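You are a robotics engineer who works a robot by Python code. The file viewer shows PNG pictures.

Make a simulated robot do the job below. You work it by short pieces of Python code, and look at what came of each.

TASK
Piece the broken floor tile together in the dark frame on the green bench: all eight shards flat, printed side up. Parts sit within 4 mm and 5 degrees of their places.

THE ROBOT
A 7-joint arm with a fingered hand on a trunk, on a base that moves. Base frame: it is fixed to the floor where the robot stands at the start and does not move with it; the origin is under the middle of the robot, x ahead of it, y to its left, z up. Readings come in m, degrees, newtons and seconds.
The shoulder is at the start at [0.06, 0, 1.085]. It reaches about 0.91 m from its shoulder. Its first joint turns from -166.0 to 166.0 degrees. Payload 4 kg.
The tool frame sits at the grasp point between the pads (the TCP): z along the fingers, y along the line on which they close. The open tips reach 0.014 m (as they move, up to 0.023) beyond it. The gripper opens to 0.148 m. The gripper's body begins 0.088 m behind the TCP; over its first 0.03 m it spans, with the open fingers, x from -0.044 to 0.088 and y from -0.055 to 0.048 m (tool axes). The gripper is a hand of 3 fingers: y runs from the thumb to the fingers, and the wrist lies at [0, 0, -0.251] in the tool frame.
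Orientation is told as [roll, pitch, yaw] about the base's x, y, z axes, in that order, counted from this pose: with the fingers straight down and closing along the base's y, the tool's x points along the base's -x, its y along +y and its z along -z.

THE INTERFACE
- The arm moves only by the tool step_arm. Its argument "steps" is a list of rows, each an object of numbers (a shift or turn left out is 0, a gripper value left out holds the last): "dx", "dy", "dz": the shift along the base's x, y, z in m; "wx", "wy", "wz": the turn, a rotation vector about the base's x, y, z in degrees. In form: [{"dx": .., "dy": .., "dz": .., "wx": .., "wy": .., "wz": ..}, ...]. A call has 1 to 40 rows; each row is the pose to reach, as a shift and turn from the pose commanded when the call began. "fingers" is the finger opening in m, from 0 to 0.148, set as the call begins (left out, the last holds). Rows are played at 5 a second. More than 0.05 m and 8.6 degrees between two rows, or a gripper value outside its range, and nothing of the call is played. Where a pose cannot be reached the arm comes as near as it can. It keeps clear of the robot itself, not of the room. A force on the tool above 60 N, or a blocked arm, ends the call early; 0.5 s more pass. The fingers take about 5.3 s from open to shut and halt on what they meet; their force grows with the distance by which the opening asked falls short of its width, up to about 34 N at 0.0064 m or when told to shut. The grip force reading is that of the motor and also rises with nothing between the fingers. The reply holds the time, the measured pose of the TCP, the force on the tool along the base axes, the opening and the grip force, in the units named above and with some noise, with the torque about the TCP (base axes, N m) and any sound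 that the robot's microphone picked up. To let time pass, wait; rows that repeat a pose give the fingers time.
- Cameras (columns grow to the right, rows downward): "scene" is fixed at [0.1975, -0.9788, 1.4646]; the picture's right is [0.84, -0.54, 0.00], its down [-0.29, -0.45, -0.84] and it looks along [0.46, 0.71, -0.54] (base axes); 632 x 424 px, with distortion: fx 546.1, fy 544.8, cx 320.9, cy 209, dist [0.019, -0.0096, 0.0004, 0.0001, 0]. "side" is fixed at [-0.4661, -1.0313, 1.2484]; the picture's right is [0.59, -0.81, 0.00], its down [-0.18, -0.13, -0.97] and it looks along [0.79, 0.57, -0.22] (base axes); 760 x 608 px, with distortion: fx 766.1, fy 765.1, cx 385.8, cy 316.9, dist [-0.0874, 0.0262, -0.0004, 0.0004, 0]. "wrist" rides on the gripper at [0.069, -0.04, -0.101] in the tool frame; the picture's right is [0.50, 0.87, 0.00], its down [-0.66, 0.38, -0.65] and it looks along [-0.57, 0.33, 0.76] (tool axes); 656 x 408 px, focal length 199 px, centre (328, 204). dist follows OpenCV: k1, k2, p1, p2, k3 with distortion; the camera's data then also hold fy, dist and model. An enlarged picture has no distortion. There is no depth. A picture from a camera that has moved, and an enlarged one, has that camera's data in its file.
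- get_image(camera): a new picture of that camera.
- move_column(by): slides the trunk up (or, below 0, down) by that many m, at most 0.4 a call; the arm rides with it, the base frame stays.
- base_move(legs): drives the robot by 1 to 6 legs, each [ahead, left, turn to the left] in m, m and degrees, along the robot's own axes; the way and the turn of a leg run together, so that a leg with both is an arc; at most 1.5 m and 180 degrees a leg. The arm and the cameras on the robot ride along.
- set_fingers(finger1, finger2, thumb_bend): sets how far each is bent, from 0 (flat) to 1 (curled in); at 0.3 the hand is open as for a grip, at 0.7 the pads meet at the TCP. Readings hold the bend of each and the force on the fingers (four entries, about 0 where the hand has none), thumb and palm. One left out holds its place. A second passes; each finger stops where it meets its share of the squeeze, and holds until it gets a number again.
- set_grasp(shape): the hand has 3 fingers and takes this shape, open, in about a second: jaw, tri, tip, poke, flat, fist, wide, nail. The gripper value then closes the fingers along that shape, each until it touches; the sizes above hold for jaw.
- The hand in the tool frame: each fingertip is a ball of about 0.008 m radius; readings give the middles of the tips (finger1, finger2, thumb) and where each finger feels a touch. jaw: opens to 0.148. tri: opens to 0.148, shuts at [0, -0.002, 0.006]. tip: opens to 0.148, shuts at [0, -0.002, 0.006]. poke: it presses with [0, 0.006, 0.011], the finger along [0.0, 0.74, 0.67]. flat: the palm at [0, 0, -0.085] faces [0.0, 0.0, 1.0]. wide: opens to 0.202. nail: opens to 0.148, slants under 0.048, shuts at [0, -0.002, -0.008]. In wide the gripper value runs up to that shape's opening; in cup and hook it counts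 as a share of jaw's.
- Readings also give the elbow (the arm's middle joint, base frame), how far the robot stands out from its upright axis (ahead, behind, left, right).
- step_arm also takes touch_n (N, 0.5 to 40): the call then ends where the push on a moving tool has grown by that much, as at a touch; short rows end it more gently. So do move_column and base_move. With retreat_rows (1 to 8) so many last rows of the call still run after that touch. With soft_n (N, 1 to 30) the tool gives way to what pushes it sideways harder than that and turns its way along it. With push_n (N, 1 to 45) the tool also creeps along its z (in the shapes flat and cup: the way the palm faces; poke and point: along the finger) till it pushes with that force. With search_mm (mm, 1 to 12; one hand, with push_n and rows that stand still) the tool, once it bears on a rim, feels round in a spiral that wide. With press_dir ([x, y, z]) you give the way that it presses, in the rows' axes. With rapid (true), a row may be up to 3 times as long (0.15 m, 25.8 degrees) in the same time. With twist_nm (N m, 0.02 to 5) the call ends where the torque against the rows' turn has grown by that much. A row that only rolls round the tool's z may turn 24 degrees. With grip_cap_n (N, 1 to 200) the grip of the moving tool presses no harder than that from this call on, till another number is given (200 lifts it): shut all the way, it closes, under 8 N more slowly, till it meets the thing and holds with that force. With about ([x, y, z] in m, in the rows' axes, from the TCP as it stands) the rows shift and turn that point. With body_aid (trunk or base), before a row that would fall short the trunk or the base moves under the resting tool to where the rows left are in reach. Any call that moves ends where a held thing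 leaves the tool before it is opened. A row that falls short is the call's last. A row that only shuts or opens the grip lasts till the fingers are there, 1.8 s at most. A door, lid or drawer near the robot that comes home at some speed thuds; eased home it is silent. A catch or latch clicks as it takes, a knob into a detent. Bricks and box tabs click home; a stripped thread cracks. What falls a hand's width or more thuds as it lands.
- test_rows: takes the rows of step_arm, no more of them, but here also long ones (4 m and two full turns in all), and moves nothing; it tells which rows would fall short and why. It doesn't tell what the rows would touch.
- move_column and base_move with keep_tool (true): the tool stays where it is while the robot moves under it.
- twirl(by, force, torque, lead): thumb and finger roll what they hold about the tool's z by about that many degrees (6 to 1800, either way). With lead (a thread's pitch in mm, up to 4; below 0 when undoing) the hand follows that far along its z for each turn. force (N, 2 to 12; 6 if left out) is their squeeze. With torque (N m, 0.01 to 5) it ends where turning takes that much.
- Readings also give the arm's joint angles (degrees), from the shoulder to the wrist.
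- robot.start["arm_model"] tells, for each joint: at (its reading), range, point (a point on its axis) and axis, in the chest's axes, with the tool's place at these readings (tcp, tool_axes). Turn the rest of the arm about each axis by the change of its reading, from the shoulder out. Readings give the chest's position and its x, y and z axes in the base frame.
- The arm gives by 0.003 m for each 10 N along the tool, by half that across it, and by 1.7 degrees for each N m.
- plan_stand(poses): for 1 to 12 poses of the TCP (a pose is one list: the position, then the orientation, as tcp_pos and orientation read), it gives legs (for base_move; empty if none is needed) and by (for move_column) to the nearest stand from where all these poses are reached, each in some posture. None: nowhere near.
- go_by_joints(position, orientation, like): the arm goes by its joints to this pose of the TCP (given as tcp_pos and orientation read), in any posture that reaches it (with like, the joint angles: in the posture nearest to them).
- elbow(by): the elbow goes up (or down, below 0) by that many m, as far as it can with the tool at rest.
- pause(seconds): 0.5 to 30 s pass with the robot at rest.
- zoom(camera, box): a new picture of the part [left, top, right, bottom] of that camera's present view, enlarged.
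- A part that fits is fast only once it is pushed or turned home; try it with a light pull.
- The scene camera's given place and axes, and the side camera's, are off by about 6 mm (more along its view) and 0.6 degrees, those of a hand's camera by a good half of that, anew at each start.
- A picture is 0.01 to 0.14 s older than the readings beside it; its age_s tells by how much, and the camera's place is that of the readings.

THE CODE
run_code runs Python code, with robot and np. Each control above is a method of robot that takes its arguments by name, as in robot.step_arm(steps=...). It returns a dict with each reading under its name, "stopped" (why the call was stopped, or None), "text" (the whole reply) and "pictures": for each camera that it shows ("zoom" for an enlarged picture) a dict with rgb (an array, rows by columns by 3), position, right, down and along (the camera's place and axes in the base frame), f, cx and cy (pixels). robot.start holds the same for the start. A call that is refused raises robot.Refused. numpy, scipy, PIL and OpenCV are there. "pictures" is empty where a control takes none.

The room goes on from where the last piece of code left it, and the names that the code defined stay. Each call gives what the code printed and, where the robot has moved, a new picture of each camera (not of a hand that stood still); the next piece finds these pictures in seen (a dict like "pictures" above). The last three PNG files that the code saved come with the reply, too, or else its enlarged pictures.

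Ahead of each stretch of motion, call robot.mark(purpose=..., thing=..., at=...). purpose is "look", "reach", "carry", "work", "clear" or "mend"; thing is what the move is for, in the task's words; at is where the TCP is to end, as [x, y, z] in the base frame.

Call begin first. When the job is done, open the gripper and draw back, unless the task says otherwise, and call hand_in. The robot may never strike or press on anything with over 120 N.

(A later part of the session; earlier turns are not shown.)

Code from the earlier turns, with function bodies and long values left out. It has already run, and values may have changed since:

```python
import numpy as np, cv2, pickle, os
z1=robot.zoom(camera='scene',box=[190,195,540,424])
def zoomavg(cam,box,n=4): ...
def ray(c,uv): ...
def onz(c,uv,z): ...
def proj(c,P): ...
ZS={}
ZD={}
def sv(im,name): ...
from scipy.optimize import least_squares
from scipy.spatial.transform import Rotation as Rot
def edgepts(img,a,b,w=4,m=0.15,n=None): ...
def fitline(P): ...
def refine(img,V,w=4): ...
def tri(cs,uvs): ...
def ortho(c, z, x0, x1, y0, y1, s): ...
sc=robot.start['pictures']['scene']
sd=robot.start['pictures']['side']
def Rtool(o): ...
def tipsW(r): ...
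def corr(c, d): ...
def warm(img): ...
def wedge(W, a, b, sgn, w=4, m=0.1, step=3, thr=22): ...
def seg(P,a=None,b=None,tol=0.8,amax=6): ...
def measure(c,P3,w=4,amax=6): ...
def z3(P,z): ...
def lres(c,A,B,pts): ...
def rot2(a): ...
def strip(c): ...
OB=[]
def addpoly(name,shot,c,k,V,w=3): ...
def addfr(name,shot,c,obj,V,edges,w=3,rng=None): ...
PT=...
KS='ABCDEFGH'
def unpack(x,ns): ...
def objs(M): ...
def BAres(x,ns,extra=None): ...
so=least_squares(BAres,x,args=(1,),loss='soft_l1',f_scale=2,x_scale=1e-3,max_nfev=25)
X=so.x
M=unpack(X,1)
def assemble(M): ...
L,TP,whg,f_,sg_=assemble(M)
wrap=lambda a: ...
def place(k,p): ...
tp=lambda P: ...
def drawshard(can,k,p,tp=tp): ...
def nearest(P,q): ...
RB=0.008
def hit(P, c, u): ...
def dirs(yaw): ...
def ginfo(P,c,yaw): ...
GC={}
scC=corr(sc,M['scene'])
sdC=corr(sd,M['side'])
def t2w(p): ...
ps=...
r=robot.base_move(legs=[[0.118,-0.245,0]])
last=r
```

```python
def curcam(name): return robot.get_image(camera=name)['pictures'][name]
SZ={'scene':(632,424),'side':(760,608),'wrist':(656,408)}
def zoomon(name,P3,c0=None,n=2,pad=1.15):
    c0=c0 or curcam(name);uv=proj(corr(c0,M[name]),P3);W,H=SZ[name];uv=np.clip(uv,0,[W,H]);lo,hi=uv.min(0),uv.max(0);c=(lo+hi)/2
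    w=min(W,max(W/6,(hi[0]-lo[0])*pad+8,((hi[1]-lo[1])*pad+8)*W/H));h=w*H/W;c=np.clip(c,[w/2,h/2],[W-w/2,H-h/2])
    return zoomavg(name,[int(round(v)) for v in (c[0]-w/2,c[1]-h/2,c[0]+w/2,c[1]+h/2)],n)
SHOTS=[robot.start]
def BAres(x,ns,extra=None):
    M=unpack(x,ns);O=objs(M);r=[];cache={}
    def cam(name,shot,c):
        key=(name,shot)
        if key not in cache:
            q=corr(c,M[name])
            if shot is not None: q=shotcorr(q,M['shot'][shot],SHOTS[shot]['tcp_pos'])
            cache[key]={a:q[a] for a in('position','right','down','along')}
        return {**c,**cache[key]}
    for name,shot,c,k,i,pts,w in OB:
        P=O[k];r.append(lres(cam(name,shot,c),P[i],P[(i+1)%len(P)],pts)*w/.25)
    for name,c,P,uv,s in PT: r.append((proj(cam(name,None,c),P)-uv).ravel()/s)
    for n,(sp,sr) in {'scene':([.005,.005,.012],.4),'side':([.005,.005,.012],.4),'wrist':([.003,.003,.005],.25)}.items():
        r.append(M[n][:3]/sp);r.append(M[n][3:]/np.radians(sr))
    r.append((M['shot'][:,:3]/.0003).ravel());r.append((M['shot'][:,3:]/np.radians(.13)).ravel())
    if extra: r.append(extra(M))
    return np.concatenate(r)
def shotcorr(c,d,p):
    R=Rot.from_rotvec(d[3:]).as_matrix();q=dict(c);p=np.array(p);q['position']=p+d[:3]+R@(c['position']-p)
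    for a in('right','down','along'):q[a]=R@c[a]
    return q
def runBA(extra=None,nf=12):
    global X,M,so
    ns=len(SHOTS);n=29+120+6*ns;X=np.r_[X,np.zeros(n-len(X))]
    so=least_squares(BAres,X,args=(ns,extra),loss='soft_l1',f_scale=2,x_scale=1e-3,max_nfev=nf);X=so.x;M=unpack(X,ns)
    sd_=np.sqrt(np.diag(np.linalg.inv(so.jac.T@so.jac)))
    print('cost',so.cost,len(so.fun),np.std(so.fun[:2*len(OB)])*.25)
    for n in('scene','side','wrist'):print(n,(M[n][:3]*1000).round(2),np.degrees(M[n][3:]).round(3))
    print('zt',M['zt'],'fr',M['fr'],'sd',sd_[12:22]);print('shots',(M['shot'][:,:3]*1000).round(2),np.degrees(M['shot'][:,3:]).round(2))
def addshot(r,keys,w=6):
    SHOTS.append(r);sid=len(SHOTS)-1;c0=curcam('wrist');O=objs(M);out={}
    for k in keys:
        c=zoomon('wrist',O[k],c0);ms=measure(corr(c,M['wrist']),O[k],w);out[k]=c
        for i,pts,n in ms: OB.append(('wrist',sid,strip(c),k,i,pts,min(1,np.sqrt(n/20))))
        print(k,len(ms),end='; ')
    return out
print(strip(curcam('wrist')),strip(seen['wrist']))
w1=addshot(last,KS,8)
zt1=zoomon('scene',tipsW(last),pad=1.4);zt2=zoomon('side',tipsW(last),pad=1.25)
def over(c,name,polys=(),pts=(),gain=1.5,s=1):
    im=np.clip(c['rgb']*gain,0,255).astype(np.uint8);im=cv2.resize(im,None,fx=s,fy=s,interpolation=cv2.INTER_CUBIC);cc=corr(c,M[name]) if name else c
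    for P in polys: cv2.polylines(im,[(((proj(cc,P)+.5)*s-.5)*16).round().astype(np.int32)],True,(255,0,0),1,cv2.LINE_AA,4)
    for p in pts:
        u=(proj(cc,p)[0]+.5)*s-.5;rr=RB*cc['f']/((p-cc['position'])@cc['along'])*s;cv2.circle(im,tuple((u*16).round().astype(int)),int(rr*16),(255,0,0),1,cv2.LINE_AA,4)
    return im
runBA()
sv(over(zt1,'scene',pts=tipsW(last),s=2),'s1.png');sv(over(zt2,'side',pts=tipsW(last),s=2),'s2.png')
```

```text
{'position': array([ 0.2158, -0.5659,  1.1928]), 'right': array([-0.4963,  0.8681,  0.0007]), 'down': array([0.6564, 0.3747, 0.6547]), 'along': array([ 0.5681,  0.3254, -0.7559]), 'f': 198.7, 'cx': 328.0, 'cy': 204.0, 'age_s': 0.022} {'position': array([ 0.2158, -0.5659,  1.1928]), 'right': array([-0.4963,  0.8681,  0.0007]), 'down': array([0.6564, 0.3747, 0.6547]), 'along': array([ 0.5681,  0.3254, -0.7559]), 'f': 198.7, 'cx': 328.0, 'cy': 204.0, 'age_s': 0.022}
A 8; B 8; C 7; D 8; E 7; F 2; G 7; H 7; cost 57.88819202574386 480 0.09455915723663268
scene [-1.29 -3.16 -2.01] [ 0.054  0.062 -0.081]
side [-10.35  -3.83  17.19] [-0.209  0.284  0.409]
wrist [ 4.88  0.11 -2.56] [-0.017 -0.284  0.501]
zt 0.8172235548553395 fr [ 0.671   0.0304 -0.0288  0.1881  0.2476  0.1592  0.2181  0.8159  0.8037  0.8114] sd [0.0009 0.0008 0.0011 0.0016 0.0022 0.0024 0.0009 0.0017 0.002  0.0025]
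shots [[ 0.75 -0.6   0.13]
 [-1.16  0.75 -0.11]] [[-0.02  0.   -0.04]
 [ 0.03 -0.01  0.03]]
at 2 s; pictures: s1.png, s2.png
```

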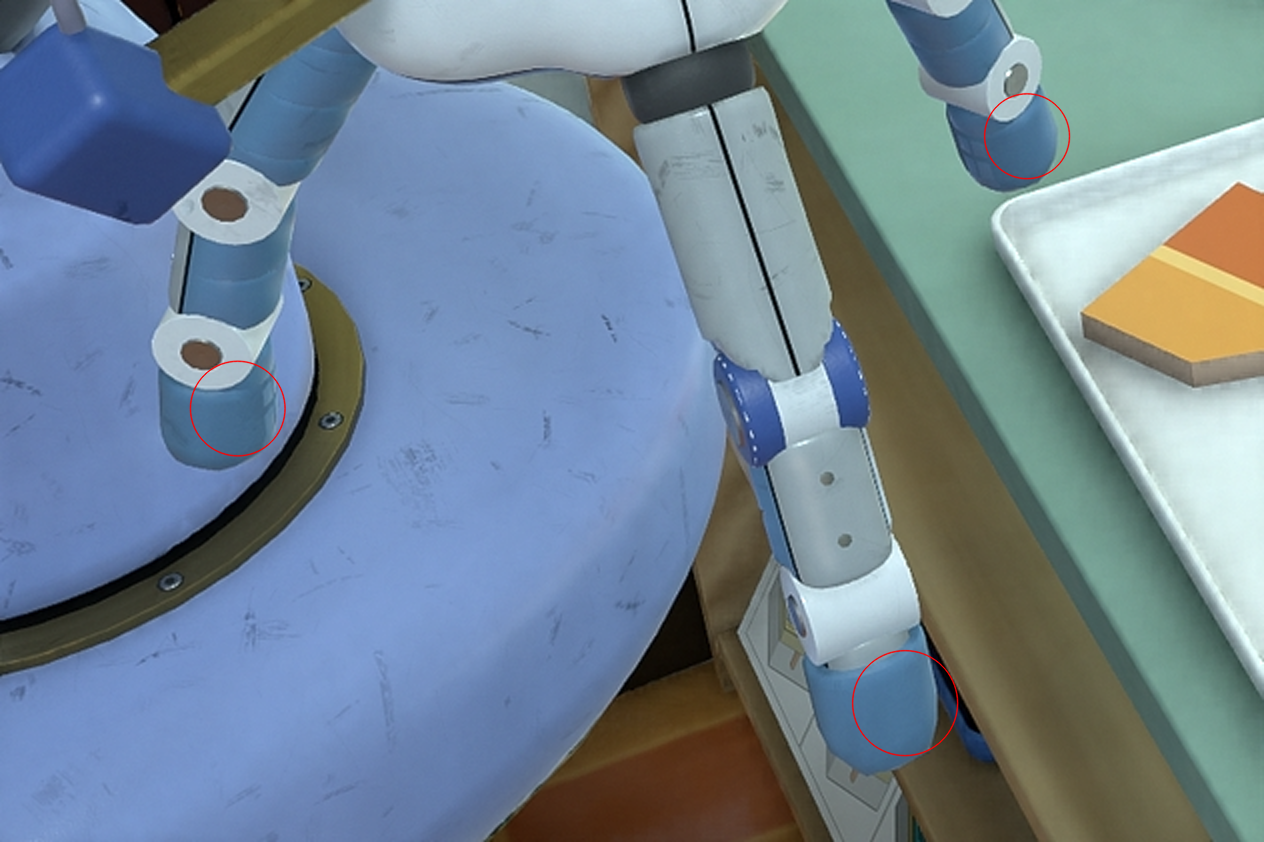

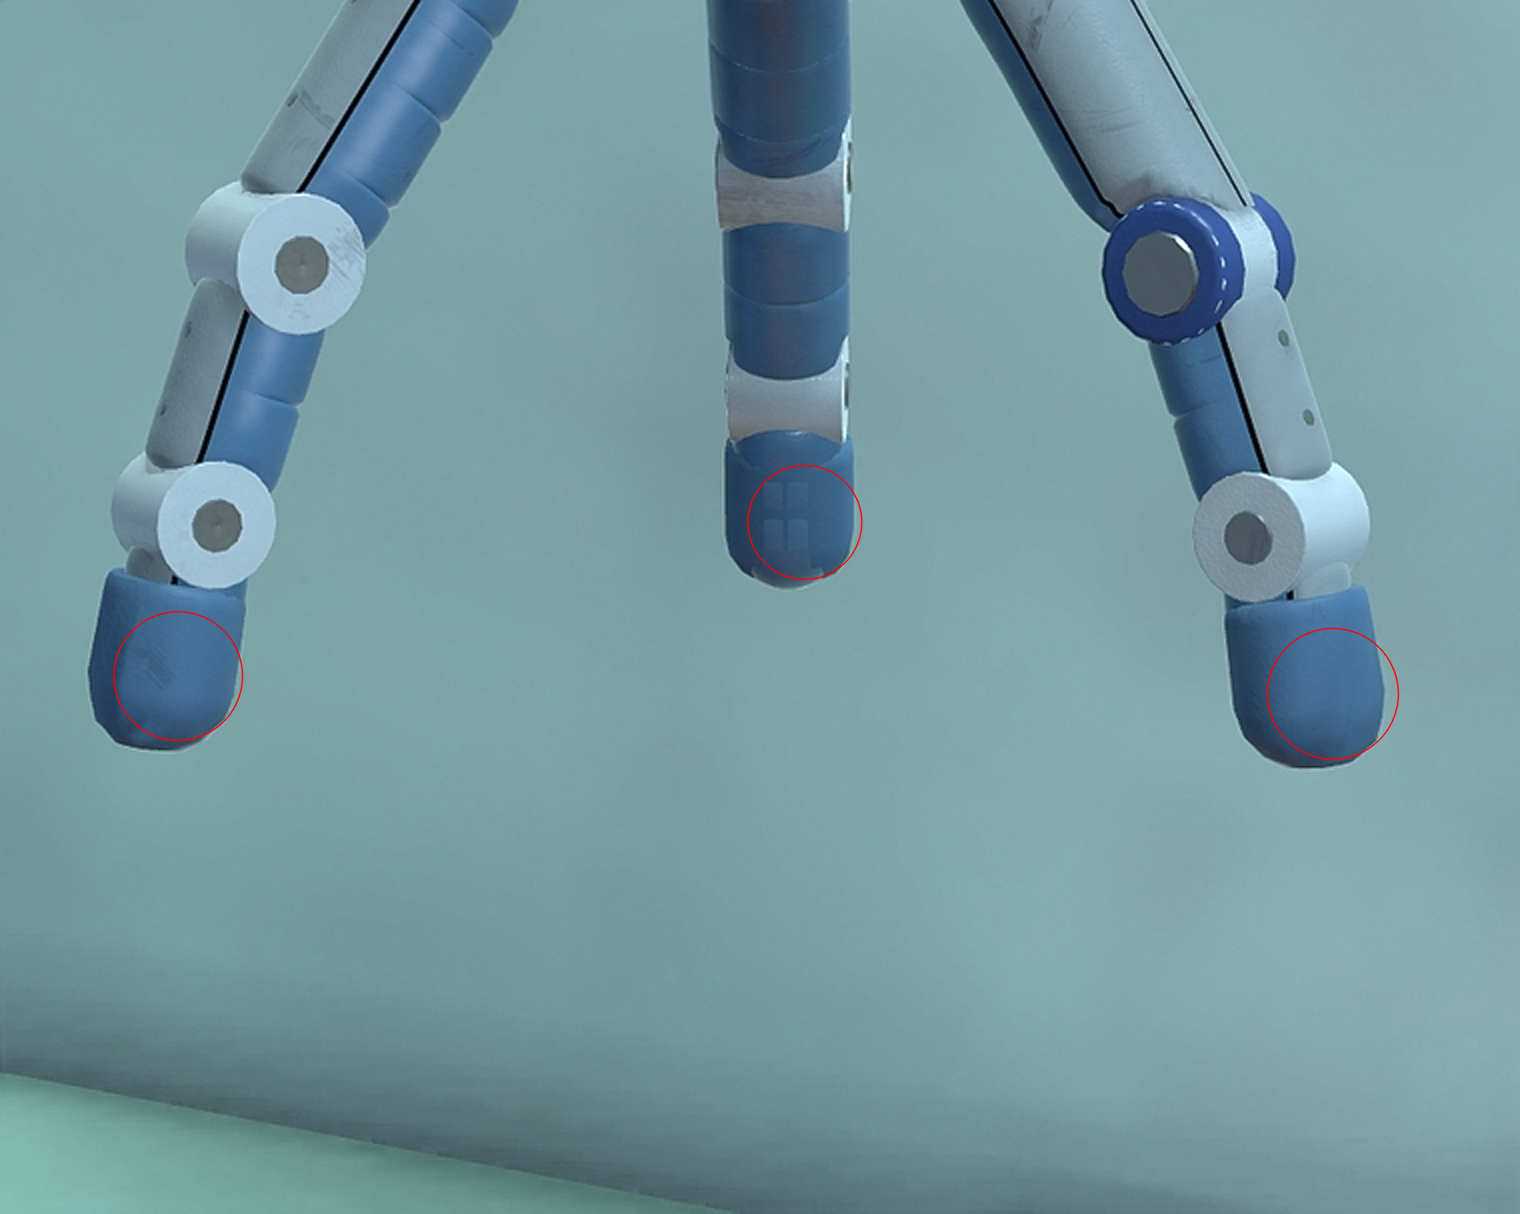

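```python
PT=[p+(0,) for p in PT]
PT+=[('scene',strip(zt1),tipsW(last),(np.array([(219,418),(1006,141),(876,712)])+.5)/2-.5,2.5,1),('side',strip(zt2),tipsW(last),(np.array([(163,678),(789,524),(1308,694)])+.5)/2-.5,1.5,1)]
def BAres(x,ns,extra=None):
    M=unpack(x,ns);O=objs(M);r=[];cache={}
    def cam(name,shot,c):
        key=(name,shot)
        if key not in cache:
            q=corr(c,M[name])
            if shot is not None: q=shotcorr(q,M['shot'][shot],SHOTS[shot]['tcp_pos'])
            cache[key]={a:q[a] for a in('position','right','down','along')}
        return {**c,**cache[key]}
    for name,shot,c,k,i,pts,w in OB:
        P=O[k];r.append(lres(cam(name,shot,c),P[i],P[(i+1)%len(P)],pts)*w/.25)
    for name,c,P,uv,s,sid in PT:
        if name!='wrist':
            d=M['shot'][sid];p=np.array(SHOTS[sid]['tcp_pos']);P=p+d[:3]+Rot.from_rotvec(d[3:]).apply(P-p)
        r.append((proj(corr(c,M[name]),P)-uv).ravel()/s)
    for n,(sp,sr) in {'scene':([.006,.006,.012],.4),'side':([.006,.006,.012],.4),'wrist':([.003,.003,.005],.25)}.items():
        r.append(M[n][:3]/sp);r.append(M[n][3:]/np.radians(sr))
    S=np.tile(np.r_[[.0003]*3,[np.radians(.13)]*3],(ns,1));S[0,:2]=.01;S[0,5]=.01;r.append((M['shot']/S).ravel())
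    if extra: r.append(extra(M))
    return np.concatenate(r)
runBA()
for k in 'BGEC':
    print(k)
    for g in sorted(GC[k],key=lambda g:g[1]):
        if g[0]<38: print('  ',g[1],(g[2]*1000).round(1),round(g[3]*1000,1),g[4][:,0],g[4][:,1].round(0),g[4][:,2].round(0),g[5].round(2))
print(onz(corr(sc,M['scene']),[(199,269),(390,209),(532,320),(325,423)],0.814))
```

```text
cost 36.358796795535525 492 0.0906725126932097
scene [ 5.43 -5.67 -5.51] [ 0.048 -0.167 -0.3  ]
side [-3.55 -3.46 10.92] [-0.196 -0.02   0.317]
wrist [ 3.85  1.6  -1.78] [-0.053 -0.041  0.224]
zt 0.8142273742429429 fr [ 0.6757  0.038  -0.0227  0.1902  0.2501  0.1609  0.2202  0.8129  0.8006  0.8084] sd [0.0004 0.0004 0.0006 0.0014 0.0019 0.0019 0.0008 0.002  0.002  0.0027]
shots [[-0.24 -0.18 -0.  ]
 [-0.01 -0.01 -0.02]] [[-0.02 -0.01 -0.04]
 [-0.02 -0.05 -0.02]]
B
   0.0 [ -1. -11.] 43.9 [6. 1. 4.] [ 32. -31.  -4.] [35.  4.  6.] [0.39 0.42 0.19]
   2.0 [ -0.2 -11.2] 43.9 [6. 1. 4.] [ 30. -33.  -6.] [33.  3.  8.] [0.4  0.41 0.19]
   4.0 [  0.6 -11.4] 43.9 [6. 1. 4.] [ 28. -35.  -8.] [32.  2. 10.] [0.41 0.41 0.19]
   6.0 [  1.4 -11.5] 44.1 [6. 1. 4.] [ 26. -37. -10.] [30.  0.  9.] [0.42 0.4  0.18]
   8.0 [  2.2 -11.7] 44.2 [6. 0. 4.] [ 24. -34. -12.] [29.  0.  7.] [0.43 0.4  0.17]
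   10.0 [  2.9 -12. ] 44.4 [6. 0. 4.] [ 22. -28. -14.] [27.  0.  5.] [0.44 0.4  0.16]
   12.0 [  3.6 -12.3] 44.5 [6. 0. 4.] [ 20. -24. -16.] [25.  0.  2.] [0.45 0.41 0.14]
   52.0 [ 1.9 17.8] 43.8 [6. 0. 1.] [-20.  -3.  37.] [25.  0. 13.] [0.46 0.07 0.48]
   54.0 [ 1.2 17.9] 43.7 [6. 7. 1.] [-22.   7.  35.] [24.  1. 15.] [0.46 0.06 0.48]
   56.0 [ 0.4 17.9] 43.5 [6. 7. 1.] [-24.   5.  33.] [23.  3. 16.] [0.45 0.06 0.48]
   58.0 [-0.3 17.8] 43.4 [6. 7. 1.] [-26.   3.  31.] [21.  5. 17.] [0.45 0.07 0.48]
   60.0 [-1.  17.8] 43.4 [6. 7. 1.] [-28.   1.  29.] [20.  7. 19.] [0.45 0.07 0.48]
   62.0 [-1.7 17.7] 43.4 [6. 7. 1.] [-30.  -1.  27.] [19.  9. 17.] [0.45 0.07 0.49]
   64.0 [-2.5 17.7] 43.5 [6. 7. 1.] [-32.  -3.  25.] [17. 12. 16.] [0.45 0.07 0.49]
   66.0 [-3.2 17.6] 43.6 [6. 7. 1.] [-34.  -5.  23.] [16. 14. 15.] [0.44 0.07 0.49]
   68.0 [-3.9 17.6] 43.8 [6. 7. 1.] [-36.  -7.  21.] [15. 16. 14.] [0.44 0.06 0.49]
   90.0 [-12.5  15.7] 49.5 [5. 6. 0.] [-35.   9.   5.] [0. 0. 0.] [0.44 0.05 0.51]
   92.0 [-12.6  14.6] 49.6 [5. 6. 0.] [-19.  26.   8.] [0. 0. 0.] [0.44 0.05 0.51]
   114.0 [ -3.4 -10.4] 44.1 [4. 6. 1.] [ -9.  38. -25.] [ 0. 37.  7.] [0.2  0.37 0.44]
   116.0 [ -2.6 -10.7] 44.0 [4. 6. 1.] [  0.  36. -27.] [ 1. 38.  6.] [0.19 0.37 0.43]
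   118.0 [ -1.8 -10.9] 43.9 [4. 6. 1.] [ -2.  34. -29.] [ 3. 36.  5.] [0.19 0.38 0.43]
G
   0.0 [-5.9  4.2] 30.1 [6. 1. 4.] [  7.  28. -33.] [41. 10.  6.] [0.21 0.37 0.42]
   2.0 [-5.9  3.6] 30.2 [6. 1. 4.] [  5.  26. -35.] [43.  9.  7.] [0.22 0.38 0.4 ]
   4.0 [-6.  3.] 30.3 [6. 1. 4.] [  3.  24. -37.] [44.  9.  9.] [0.23 0.38 0.39]
   30.0 [-5.9 -5.1] 36.6 [6. 0. 3.] [-23. -36. -37.] [21.  6.  0.] [0.19 0.47 0.33]
   110.0 [-5.   5.6] 31.5 [5. 6. 1.] [27. 17. 38.] [ 6. 34. 11.] [0.42 0.15 0.43]
   112.0 [-5.2  5.6] 31.0 [5. 6. 1.] [25. 15. 36.] [ 5. 35. 12.] [0.43 0.14 0.43]
   114.0 [-5.5  5.5] 30.5 [5. 6. 1.] [23. 13. 34.] [ 4. 37. 12.] [0.44 0.13 0.43]
   116.0 [-5.7  5.3] 30.1 [4. 6. 1.] [-29.  11.  32.] [ 4. 38. 11.] [0.44 0.2  0.36]
   118.0 [-5.8  4.7] 30.1 [4. 6. 1.] [-31.   9.  30.] [ 5. 40. 11.] [0.43 0.21 0.36]
E
   16.0 [-3.3 -6.4] 34.4 [6. 1. 5.] [ 22.  37. -11.] [37. 14.  9.] [0.35 0.46 0.19]
   18.0 [-3.1 -6.9] 34.1 [6. 1. 5.] [ 20.  35. -13.] [35. 15.  8.] [0.35 0.47 0.17]
   20.0 [-2.8 -7.4] 33.9 [6. 1. 5.] [ 18.  33. -15.] [34. 15.  7.] [0.35 0.49 0.16]
   22.0 [-2.6 -7.9] 33.7 [6. 1. 5.] [ 16.  31. -17.] [32. 14.  6.] [0.35 0.5  0.15]
   24.0 [-2.4 -8.4] 33.6 [6. 1. 5.] [ 14.  29. -19.] [30. 13.  4.] [0.35 0.51 0.13]
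   26.0 [-2.2 -8.9] 33.5 [6. 1. 5.] [ 12.  27. -21.] [29. 13.  3.] [0.35 0.53 0.12]
   28.0 [-1.9 -9.4] 33.4 [6. 1. 5.] [ 10.  25. -23.] [27. 12.  2.] [0.35 0.54 0.11]
   30.0 [-1.7 -9.9] 33.4 [6. 1. 5.] [  8.  23. -25.] [25. 11.  1.] [0.34 0.56 0.1 ]
   32.0 [ -1.5 -10.3] 33.4 [6. 1. 4.] [  6.  21. -23.] [24. 10.  0.] [0.33 0.57 0.1 ]
   34.0 [ -1.4 -10.7] 33.4 [6. 1. 4.] [  4.  19. -17.] [22.  9.  0.] [0.32 0.59 0.09]
   36.0 [ -1.3 -11.1] 33.3 [6. 1. 4.] [  2.  17. -11.] [21.  8.  0.] [0.31 0.6  0.09]
   38.0 [ -1.3 -11.3] 33.3 [6. 1. 4.] [-0. 15. -6.] [19.  7.  0.] [0.29 0.62 0.09]
   40.0 [ -1.4 -11.5] 33.2 [6. 1. 4.] [-2. 13. -1.] [18.  6.  0.] [0.27 0.63 0.1 ]
   42.0 [ -1.5 -11.7] 33.1 [6. 1. 4.] [-4. 11.  1.] [17.  5.  0.] [0.25 0.64 0.11]
C
   4.0 [ 1.1 -9.6] 23.9 [5. 2. 3.] [37. 19. 13.] [ 8.  7. 28.] [0.56 0.43 0.01]
   6.0 [ 1.4 -9.7] 23.6 [5. 2. 3.] [35. 17. 11.] [ 7.  6. 29.] [ 0.56  0.44 -0.01]
   8.0 [ 1.6 -9.8] 23.3 [5. 2. 3.] [33. 15.  9.] [ 6.  5. 30.] [ 0.57  0.46 -0.02]
   10.0 [ 1.8 -9.9] 23.0 [5. 2. 3.] [31. 13.  7.] [ 5.  5. 31.] [ 0.57  0.47 -0.04]
   12.0 [  2.1 -10. ] 22.8 [5. 2. 3.] [29. 11.  5.] [ 4.  4. 31.] [ 0.57  0.49 -0.06]
   68.0 [-3.9 30.3] 24.5 [5. 0. 1.] [-31.  -2.  22.] [0. 0. 1.] [ 0.85 -0.66  0.81]
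   72.0 [-4.6 29.9] 24.6 [5. 0. 0.] [-31.  12.  20.] [1. 0. 0.] [ 0.85 -0.65  0.8 ]
   74.0 [-4.9 29.4] 24.7 [5. 0. 0.] [-33.  20.  20.] [2. 0. 0.] [ 0.84 -0.61  0.78]
   76.0 [-5.2 28.6] 24.7 [5. 0. 0.] [-35.  28.  19.] [4. 0. 0.] [ 0.82 -0.57  0.76]
[[ 0.4488 -0.1643  0.814 ]
 [ 0.8939 -0.1906  0.814 ]
 [ 0.8756 -0.598   0.814 ]
 [ 0.4675 -0.5798  0.814 ]]
at 2 s; pictures: none, as the robot has not moved
```

```python
L,TP,whg,f_,sg_=assemble(M);print(whg,f_.std())
POSE={k:np.r_[L[k][1],0.] for k in KS}      # x, y, turn of each shard as it lies
def grasp(k,yaw,c0):
    P=L[k][0];U=dirs(yaw);s=least_squares(lambda c:np.diff([hit(P,c,u) for u in U])*1000,np.array(c0)/1000,x_scale=.001)
    rs,o,b=ginfo(P,s.x,yaw);return dict(yaw=yaw,c=s.x,r=rs[0],o=o,b=b)
GP={'D':(-15,(-3.5,-12)),'B':(-240,(-1,-11)),'A':(-10,(-9,4)),'F':(-60,(-4,-5)),'G':(-1,(-6,4.5)),'E':(24,(-2.4,-8.4)),'H':(-105,(-18,5)),'C':(10,(2,-10))}
TURN={'D':-184,'B':177,'A':-27,'F':47,'G':22,'E':-99,'H':102,'C':72}
GR={k:grasp(k,*GP[k]) for k in GP}
def t2w(p):
    fr=M['fr'];a=fr[2]+np.pi;return np.r_[rot2(a)@p[:2]+fr[:2],p[2]+a]
CMD=np.r_[last['tcp_pos'],-0.1]
for k in GP:
    g=GR[k];pk=np.r_[POSE[k][:2]+g['c'],.83,g['yaw']];T=t2w(TP[k]);pl=np.r_[T[:2]+rot2(T[2])@g['c'],.85,g['yaw']+TURN[k]+wrap(np.degrees(T[2])-TURN[k])]
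    tips=pk[:2]+dirs(g['yaw'])*(g['r']+.006);cl=min(nearest(place(j,POSE[j]),t)[0] for j in KS if j!=k for t in tips)-RB
    rows=[dict(zip(('dx','dy','dz','wz'),map(float,q))) for q in ((pk-CMD)/2,pk-CMD,(pk+pl)/2-CMD,pl-CMD)]
    print(k,pk,pl,round(g['r'],4),'clear',round(cl,4),tips.round(3).tolist());print('   ',robot.test_rows(steps=rows)['text'])
```

```text
[0.158  0.2175 0.0007] 0.04629703697841015
D [  0.614   -0.5276   0.83   -15.    ] [   0.6325   -0.0002    0.85   -198.6745] 0.0457 clear 0.0351 [[0.577, -0.491], [0.664, -0.514], [0.601, -0.578]]
    every row is in reach
fingertips at the last pose, as now bent (base frame): [[0.687, -0.062, 0.844], [0.552, -0.016, 0.844], [0.659, 0.078, 0.844]]
B [   0.5235   -0.3882    0.83   -240.    ] [  0.7242  -0.007    0.85   -63.2265] 0.0442 clear 0.0188 [[0.524, -0.438], [0.48, -0.363], [0.567, -0.363]]
    every row is in reach
fingertips at the last pose, as now bent (base frame): [[0.729, 0.075, 0.844], [0.793, -0.052, 0.844], [0.651, -0.044, 0.844]]
A [  0.5002  -0.2375   0.83   -10.    ] [  0.6366   0.1165   0.85   -36.821 ] 0.0431 clear 0.0306 [[0.463, -0.206], [0.546, -0.221], [0.492, -0.286]]
    every row is in reach
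fingertips at the last pose, as now bent (base frame): [[0.605, 0.192, 0.844], [0.718, 0.107, 0.844], [0.587, 0.051, 0.844]]
F [  0.7866  -0.2813   0.83   -60.    ] [  0.7315   0.0804   0.85   -12.611 ] 0.034 clear 0.0304 [[0.787, -0.241], [0.821, -0.301], [0.752, -0.301]]
    every row is in reach
fingertips at the last pose, as now bent (base frame): [[0.671, 0.136, 0.844], [0.81, 0.105, 0.844], [0.714, 0.001, 0.844]]
G [ 0.8018 -0.3827  0.83   -1.    ] [ 0.6193  0.0591  0.85   20.7481] 0.0304 clear 0.0529 [[0.771, -0.364], [0.834, -0.365], [0.801, -0.419]]
    every row is in reach
fingertips at the last pose, as now bent (base frame): [[0.538, 0.073, 0.844], [0.671, 0.123, 0.844], [0.648, -0.017, 0.844]]
E [ 0.6408 -0.3891  0.83   24.    ] [  0.6968   0.1215   0.85   -75.258 ] 0.0339 clear 0.0245 [[0.601, -0.385], [0.664, -0.357], [0.657, -0.426]]
    every row is in reach
fingertips at the last pose, as now bent (base frame): [[0.719, 0.201, 0.844], [0.755, 0.064, 0.844], [0.618, 0.101, 0.844]]
H [   0.768    -0.5056    0.83   -105.    ] [ 0.6734 -0.0473  0.85   -3.2073] 0.0314 clear 0.0604 [[0.794, -0.479], [0.778, -0.542], [0.732, -0.496]]
    every row is in reach
fingertips at the last pose, as now bent (base frame): [[0.605, -0.002, 0.844], [0.747, -0.01, 0.844], [0.669, -0.129, 0.844]]
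C [ 0.51   -0.5106  0.83   10.    ] [ 0.7397  0.0402  0.85   81.8192] 0.0232 clear 0.0473 [[0.483, -0.501], [0.532, -0.492], [0.515, -0.539]]
    every row is in reach
fingertips at the last pose, as now bent (base frame): [[0.689, -0.024, 0.844], [0.709, 0.117, 0.844], [0.821, 0.029, 0.844]]
at 2 s; pictures: scene, wrist, side
```

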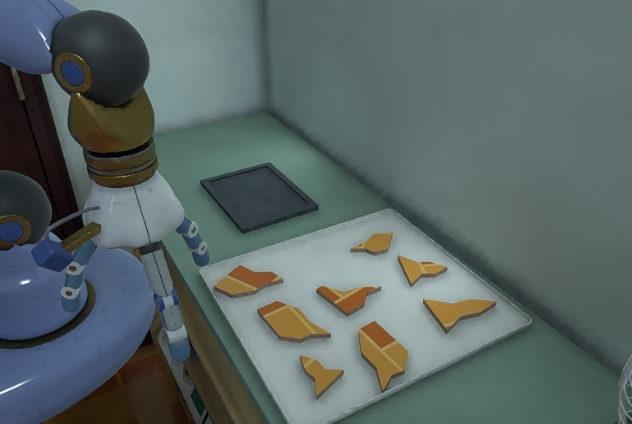

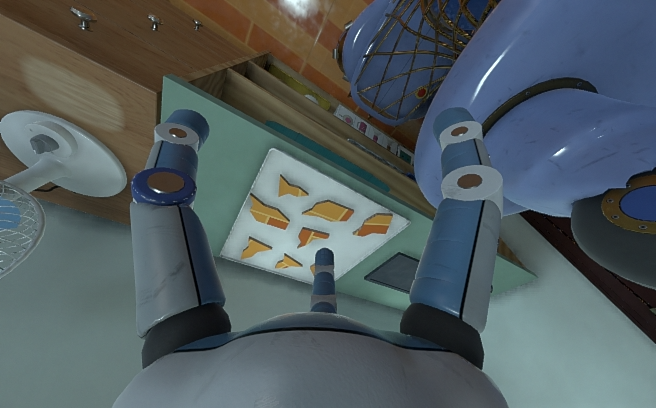

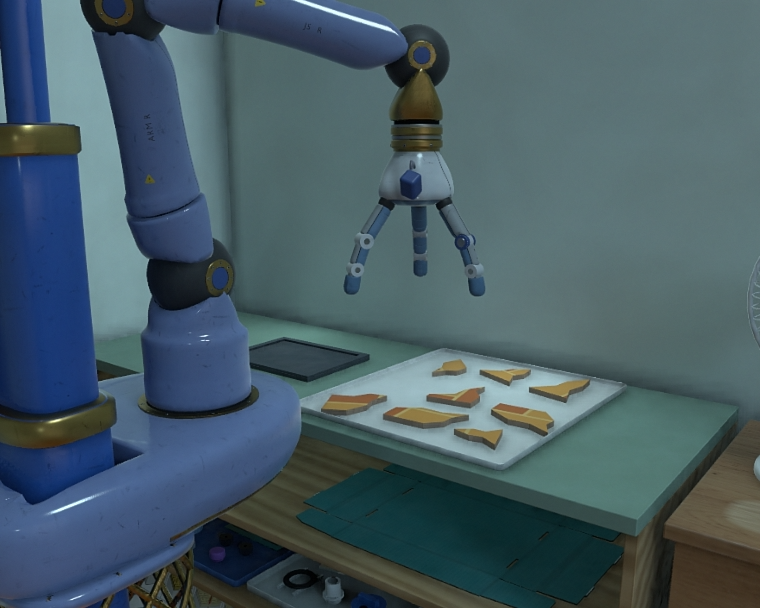

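```python
for z in (0.808,0.811,0.814):
    print(z,onz(corr(ZS['D'],M['scene']),[(318,412),(631,259)],z)[:,:2].tolist(),onz(corr(ZD['D'],M['side']),[(533,403),(759,262)],z)[:,:2].round(4).tolist())
c=zoomon('wrist',np.array([[.44,-.62,.81],[.9,-.62,.81],[.44,-.15,.81],[.7,-.15,.81]]),pad=1.0)
x0,x1,y0,y1,s=.42,.92,-.64,-.13,.0005
o=np.clip(ortho(corr(c,M['wrist']),.812,x0,x1,y0,y1,s)*1.1,0,255).astype(np.uint8)
o2=np.clip(ortho(corr(z1['pictures']['zoom'],M['scene']),.812,x0,x1,y0,y1,s)*1.5,0,255).astype(np.uint8)
for k in KS:
    g=GR[k]
    for t in POSE[k][:2]+g['c']+dirs(g['yaw'])*(g['r']+.004):
        for im in(o,o2):cv2.circle(im,(int((t[0]-x0)/s),int((y1-t[1])/s)),16,(255,0,0),1,cv2.LINE_AA)
sv(o,'s1.png');sv(o2,'s2.png')
```

```text
0.808 [[0.571690695374015, -0.5784764450593124], [0.6852957555427552, -0.5844150639392083]] [[0.5746, -0.5773], [0.7075, -0.5851]]
0.811 [[0.57001756921349, -0.5803036603120812], [0.6831096143219174, -0.5862154617164324]] [[0.5676, -0.5803], [0.6996, -0.588]]
0.814 [[0.568344443052965, -0.5821308755648499], [0.6809234731010797, -0.5880158594936562]] [[0.5605, -0.5833], [0.6917, -0.591]]
at 2 s; pictures: s1.png, s2.png
```

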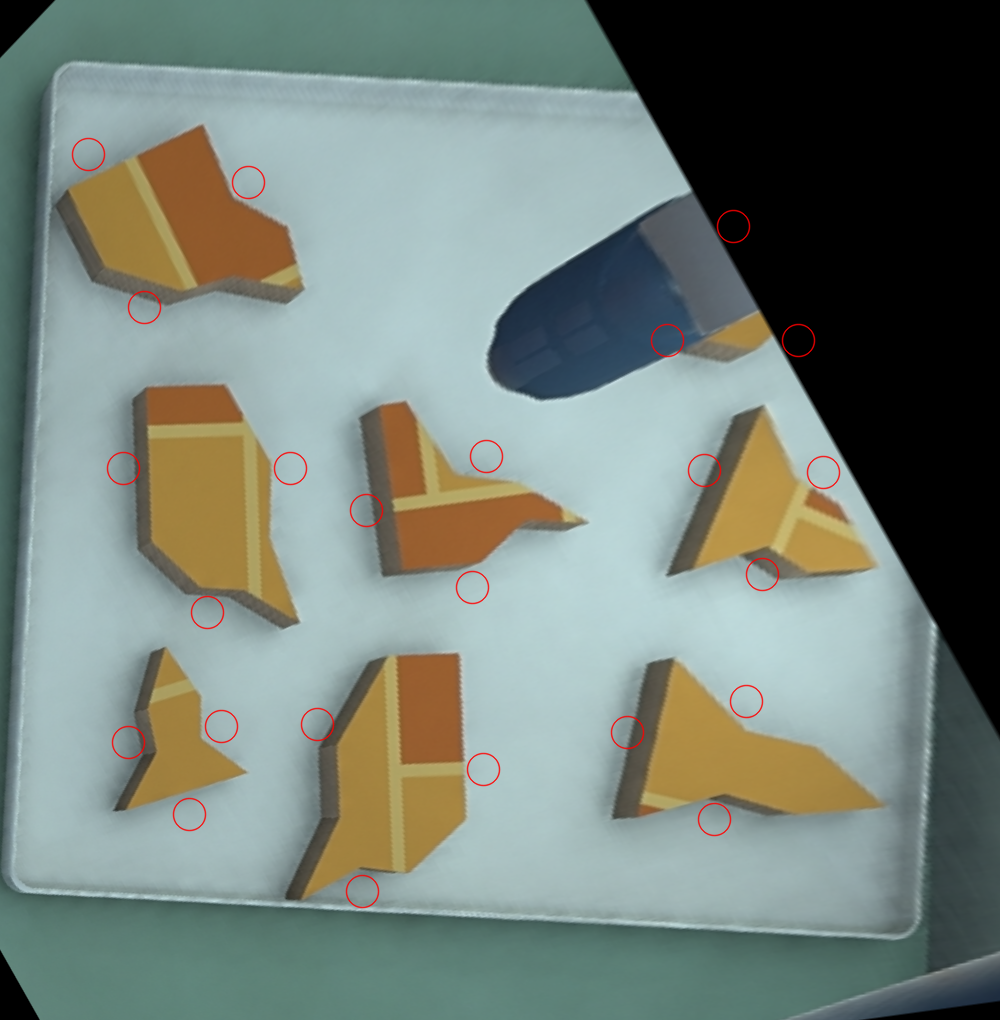

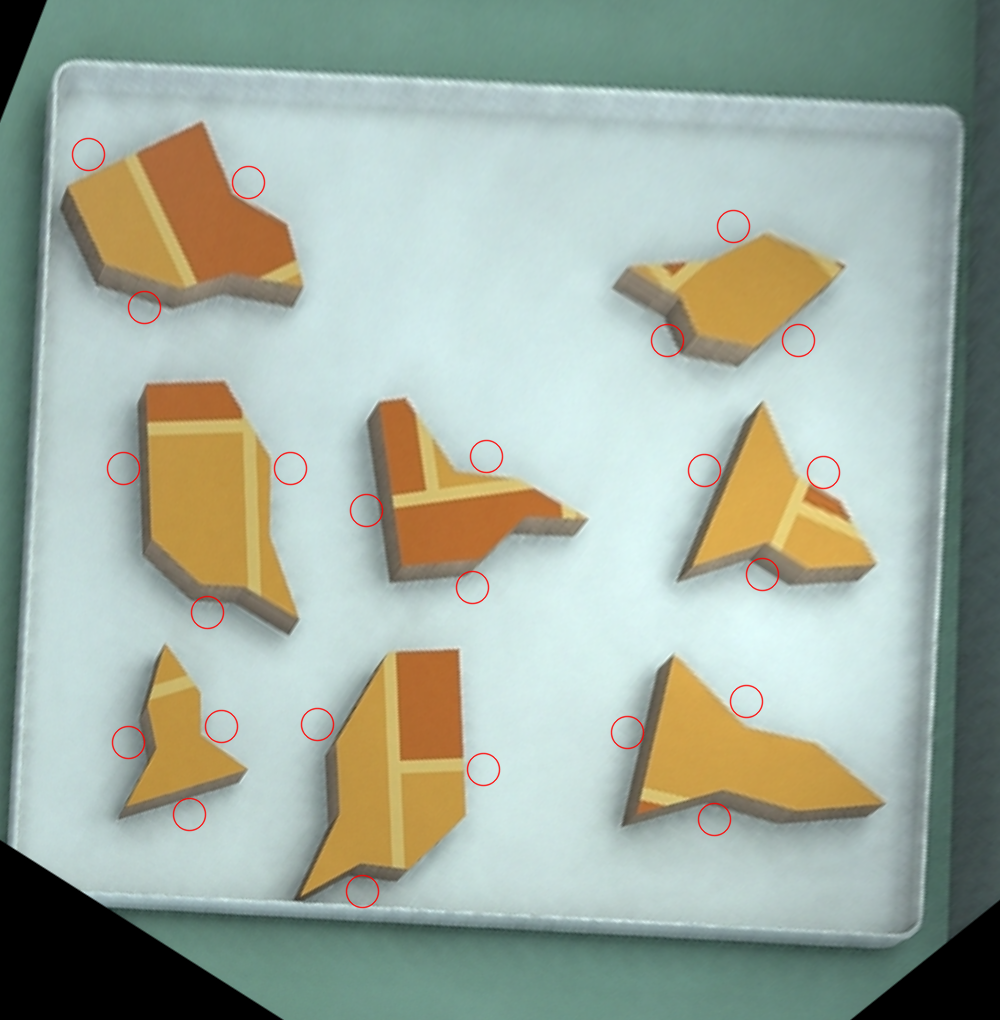

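```python
GP['B']=(0,(-1,-11));TURN['B']=-183;GP['D']=(-255,(-3.5,-12));TURN['D']=176
GR={k:grasp(k,*GP[k]) for k in GP}
LOG=[]
def rows_of(path): return [dict(zip(('dx','dy','dz','wz'),map(float,q-CMD))) for q in path]
def play(path,**kw):
    global CMD,last
    r=robot.step_arm(steps=rows_of(path),**kw);last=r
    if r['stopped'] is None: CMD=np.array(path[-1],float)
    LOG.append((CMD.copy(),{a:b for a,b in r.items() if a!='pictures'}))
    return r
def timed(D,vmax=.04,wmax=8.,nmin=3):
    # D: dense path (x,y,z,yaw); eased timing within the row limits
    d=np.diff(D,axis=0);cost=np.maximum(np.linalg.norm(d[:,:3],axis=1)/vmax,abs(d[:,3])/wmax);s=np.r_[0,np.cumsum(cost)];T=s[-1]
    n=max(nmin,int(np.ceil(T)))
    while True:
        i=np.arange(n)+.5;v=np.sin(np.minimum(1,np.minimum(i,n-i)/3.5)*np.pi/2)**1.3
        if T/v.sum()*v.max()<=1:break
        n+=1
    q=np.cumsum(v)/v.sum()*T;return np.stack([np.interp(q,s,D[:,j]) for j in range(4)],1)
def bez(*P):
    from math import comb
    t=np.linspace(0,1,400)[:,None];n=len(P)-1;return sum(comb(n,i)*t**i*(1-t)**(n-i)*np.array(p,float) for i,p in enumerate(P))
def gap(r): return float(2*(r-RB))
def pickpose(k,z): 
    g=GR[k];return np.r_[POSE[k][:2]+rot2(POSE[k][2])@g['c'],z,g['yaw']+np.degrees(POSE[k][2])]
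T=pickpose('B',.85)
path=timed(bez(CMD,[T[0]-.03,T[1]-.02,1.05,T[3]],T));print(len(path))
robot.mark(purpose='reach',thing='shard 1 (corner)',at=[float(v) for v in pickpose('B',.822)[:3]])
r=play(path,fingers=gap(GR['B']['r']+.006));print(r['text'],CMD)
```

```text
13
t: 5.2
tcp_pos: [0.5247, -0.3877, 0.8493]
orientation: [-0.1, 0.0, -0.3]
contact_force: [0.1, 0.2, -0.3]
wrist_torque: [0.02, 0.06, -0.01]
finger_gap: 0.0853
gripper_force: 0.1
shape: jaw
bend: [0.47, 0.47, 0.47]
finger forces: [0.1, 0.1, 0.0, 0.0, 0.1, 0.0]
fingertips: [[0.0433, 0.025, 0.0064], [-0.0432, 0.0252, 0.0062], [-0.0002, -0.0514, 0.0059]]
joint angles: [-5.3, 31.2, -31.3, 123.8, 30.1, 32.4, -138.2]
elbow: [0.3768, -0.2501, 1.3574]
joints allow a turn about the tool's z of: [340.0, -120.0]
trunk travel left (down, up): [-0.52, 0.07]
robot x, y, heading: [0.1147, -0.2499, 0.1]
stands out: [0.481, 0.336, 0.318, 0.314]
chest position: [0.1171, -0.2494, 1.085]
chest axes: [[1.0, -0.0033, 0.0], [0.0033, 1.0, 0.0], [0.0, 0.0, 1.0]] [ 0.5235 -0.3882  0.85    0.    ]
at 5 s; pictures: scene, wrist, side
```

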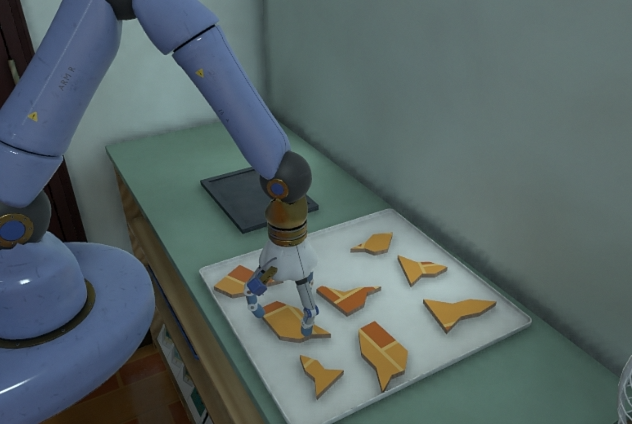

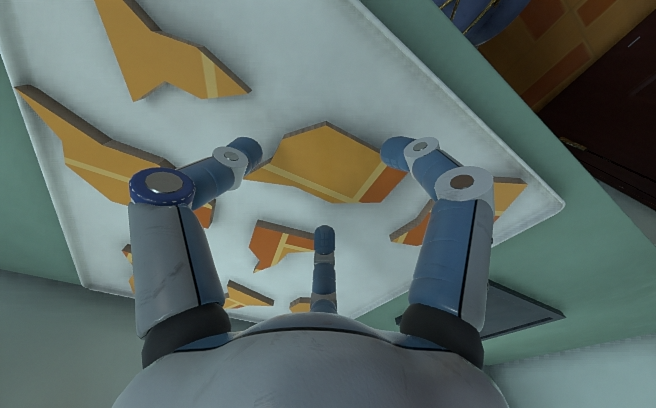

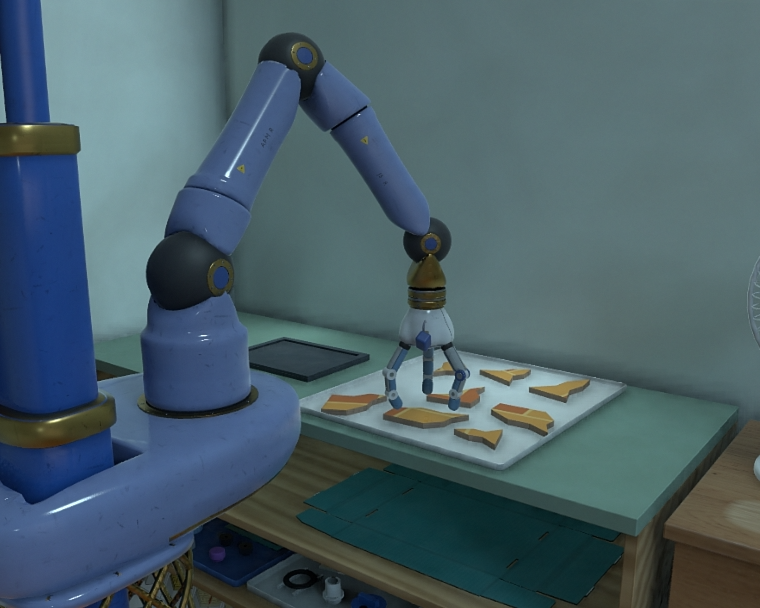

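```python
def withpose(c,p): return {**c,**{a:p[a] for a in('position','right','down','along')}}
def fitcam(c,O,ws=(8,4,2)):
    cc=dict(c)
    for w in ws:
        ms=[(k,i,p,n) for k in O for i,p,n in measure(cc,O[k],w,amax=8)]
        def res(d):
            q=corr(cc,d);return np.concatenate([lres(q,O[k][i],O[k][(i+1)%len(O[k])],p)/.3 for k,i,p,n in ms]+[d[:3]/.005,d[3:]/.01])
        s=least_squares(res,np.zeros(6),loss='cauchy',f_scale=3,x_scale=1e-3);cc=corr(cc,s.x)
    return cc
def addshot(r,keys,w=4):
    SHOTS.append({a:b for a,b in r.items() if a!='pictures'});sid=len(SHOTS)-1;c0=curcam('wrist');O=objs(M);out={}
    cc=fitcam(corr(c0,M['wrist']),{k:O[k] for k in keys})
    for k in keys:
        if ((O[k]-cc['position'])@cc['along']).min()<.03: continue
        uv=proj(cc,O[k])
        if ((uv>0)&(uv<[656,408])).all(1).sum()<3: continue
        c=zoomon('wrist',O[k],c0);q=withpose(c,cc);ms=measure(q,O[k],w,amax=2);out[k]=c
        for i,pts,n in ms: OB.append(('wrist',sid,strip(c),k,i,pts,min(1,np.sqrt(n/20))))
        print(k,len(ms),end='; ')
    return out
w2=addshot(last,KS);runBA()
zt1=zoomon('scene',tipsW(last),pad=1.4);zt2=zoomon('side',tipsW(last),pad=1.25)
sv(over(zt1,'scene',pts=tipsW(last),s=2),'s1.png');sv(over(zt2,'side',pts=tipsW(last),s=2),'s2.png')
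zt3=zoomon('wrist',tipsW(last),pad=1.4);sv(over(zt3,'wrist',[objs(M)['B']],pts=tipsW(last),s=2),'s3.png')
```

```text
A 5; B 8; C 7; D 6; E 7; F 3; G 6; H 3; cost 87.90855690934944 588 0.12159775939638887
scene [ 5.5  -5.51 -5.56] [ 0.048 -0.171 -0.298]
side [-3.46 -3.23 10.83] [-0.194 -0.024  0.319]
wrist [ 4.24  1.83 -2.49] [-0.045 -0.058  0.226]
zt 0.8140141776247396 fr [ 0.6757  0.0381 -0.0227  0.1902  0.2501  0.1609  0.2202  0.8127  0.8004  0.8082] sd [0.0003 0.0004 0.0005 0.0012 0.0015 0.0016 0.0007 0.0014 0.0011 0.0017]
shots [[-0.03 -0.15 -0.46]
 [ 0.32 -0.03 -0.62]
 [-0.98  0.3   2.26]] [[-0.02  0.01 -0.04]
 [-0.03 -0.03 -0.01]
 [ 0.   -0.03 -0.02]]
at 5 s; pictures: s1.png, s2.png, s3.png
```

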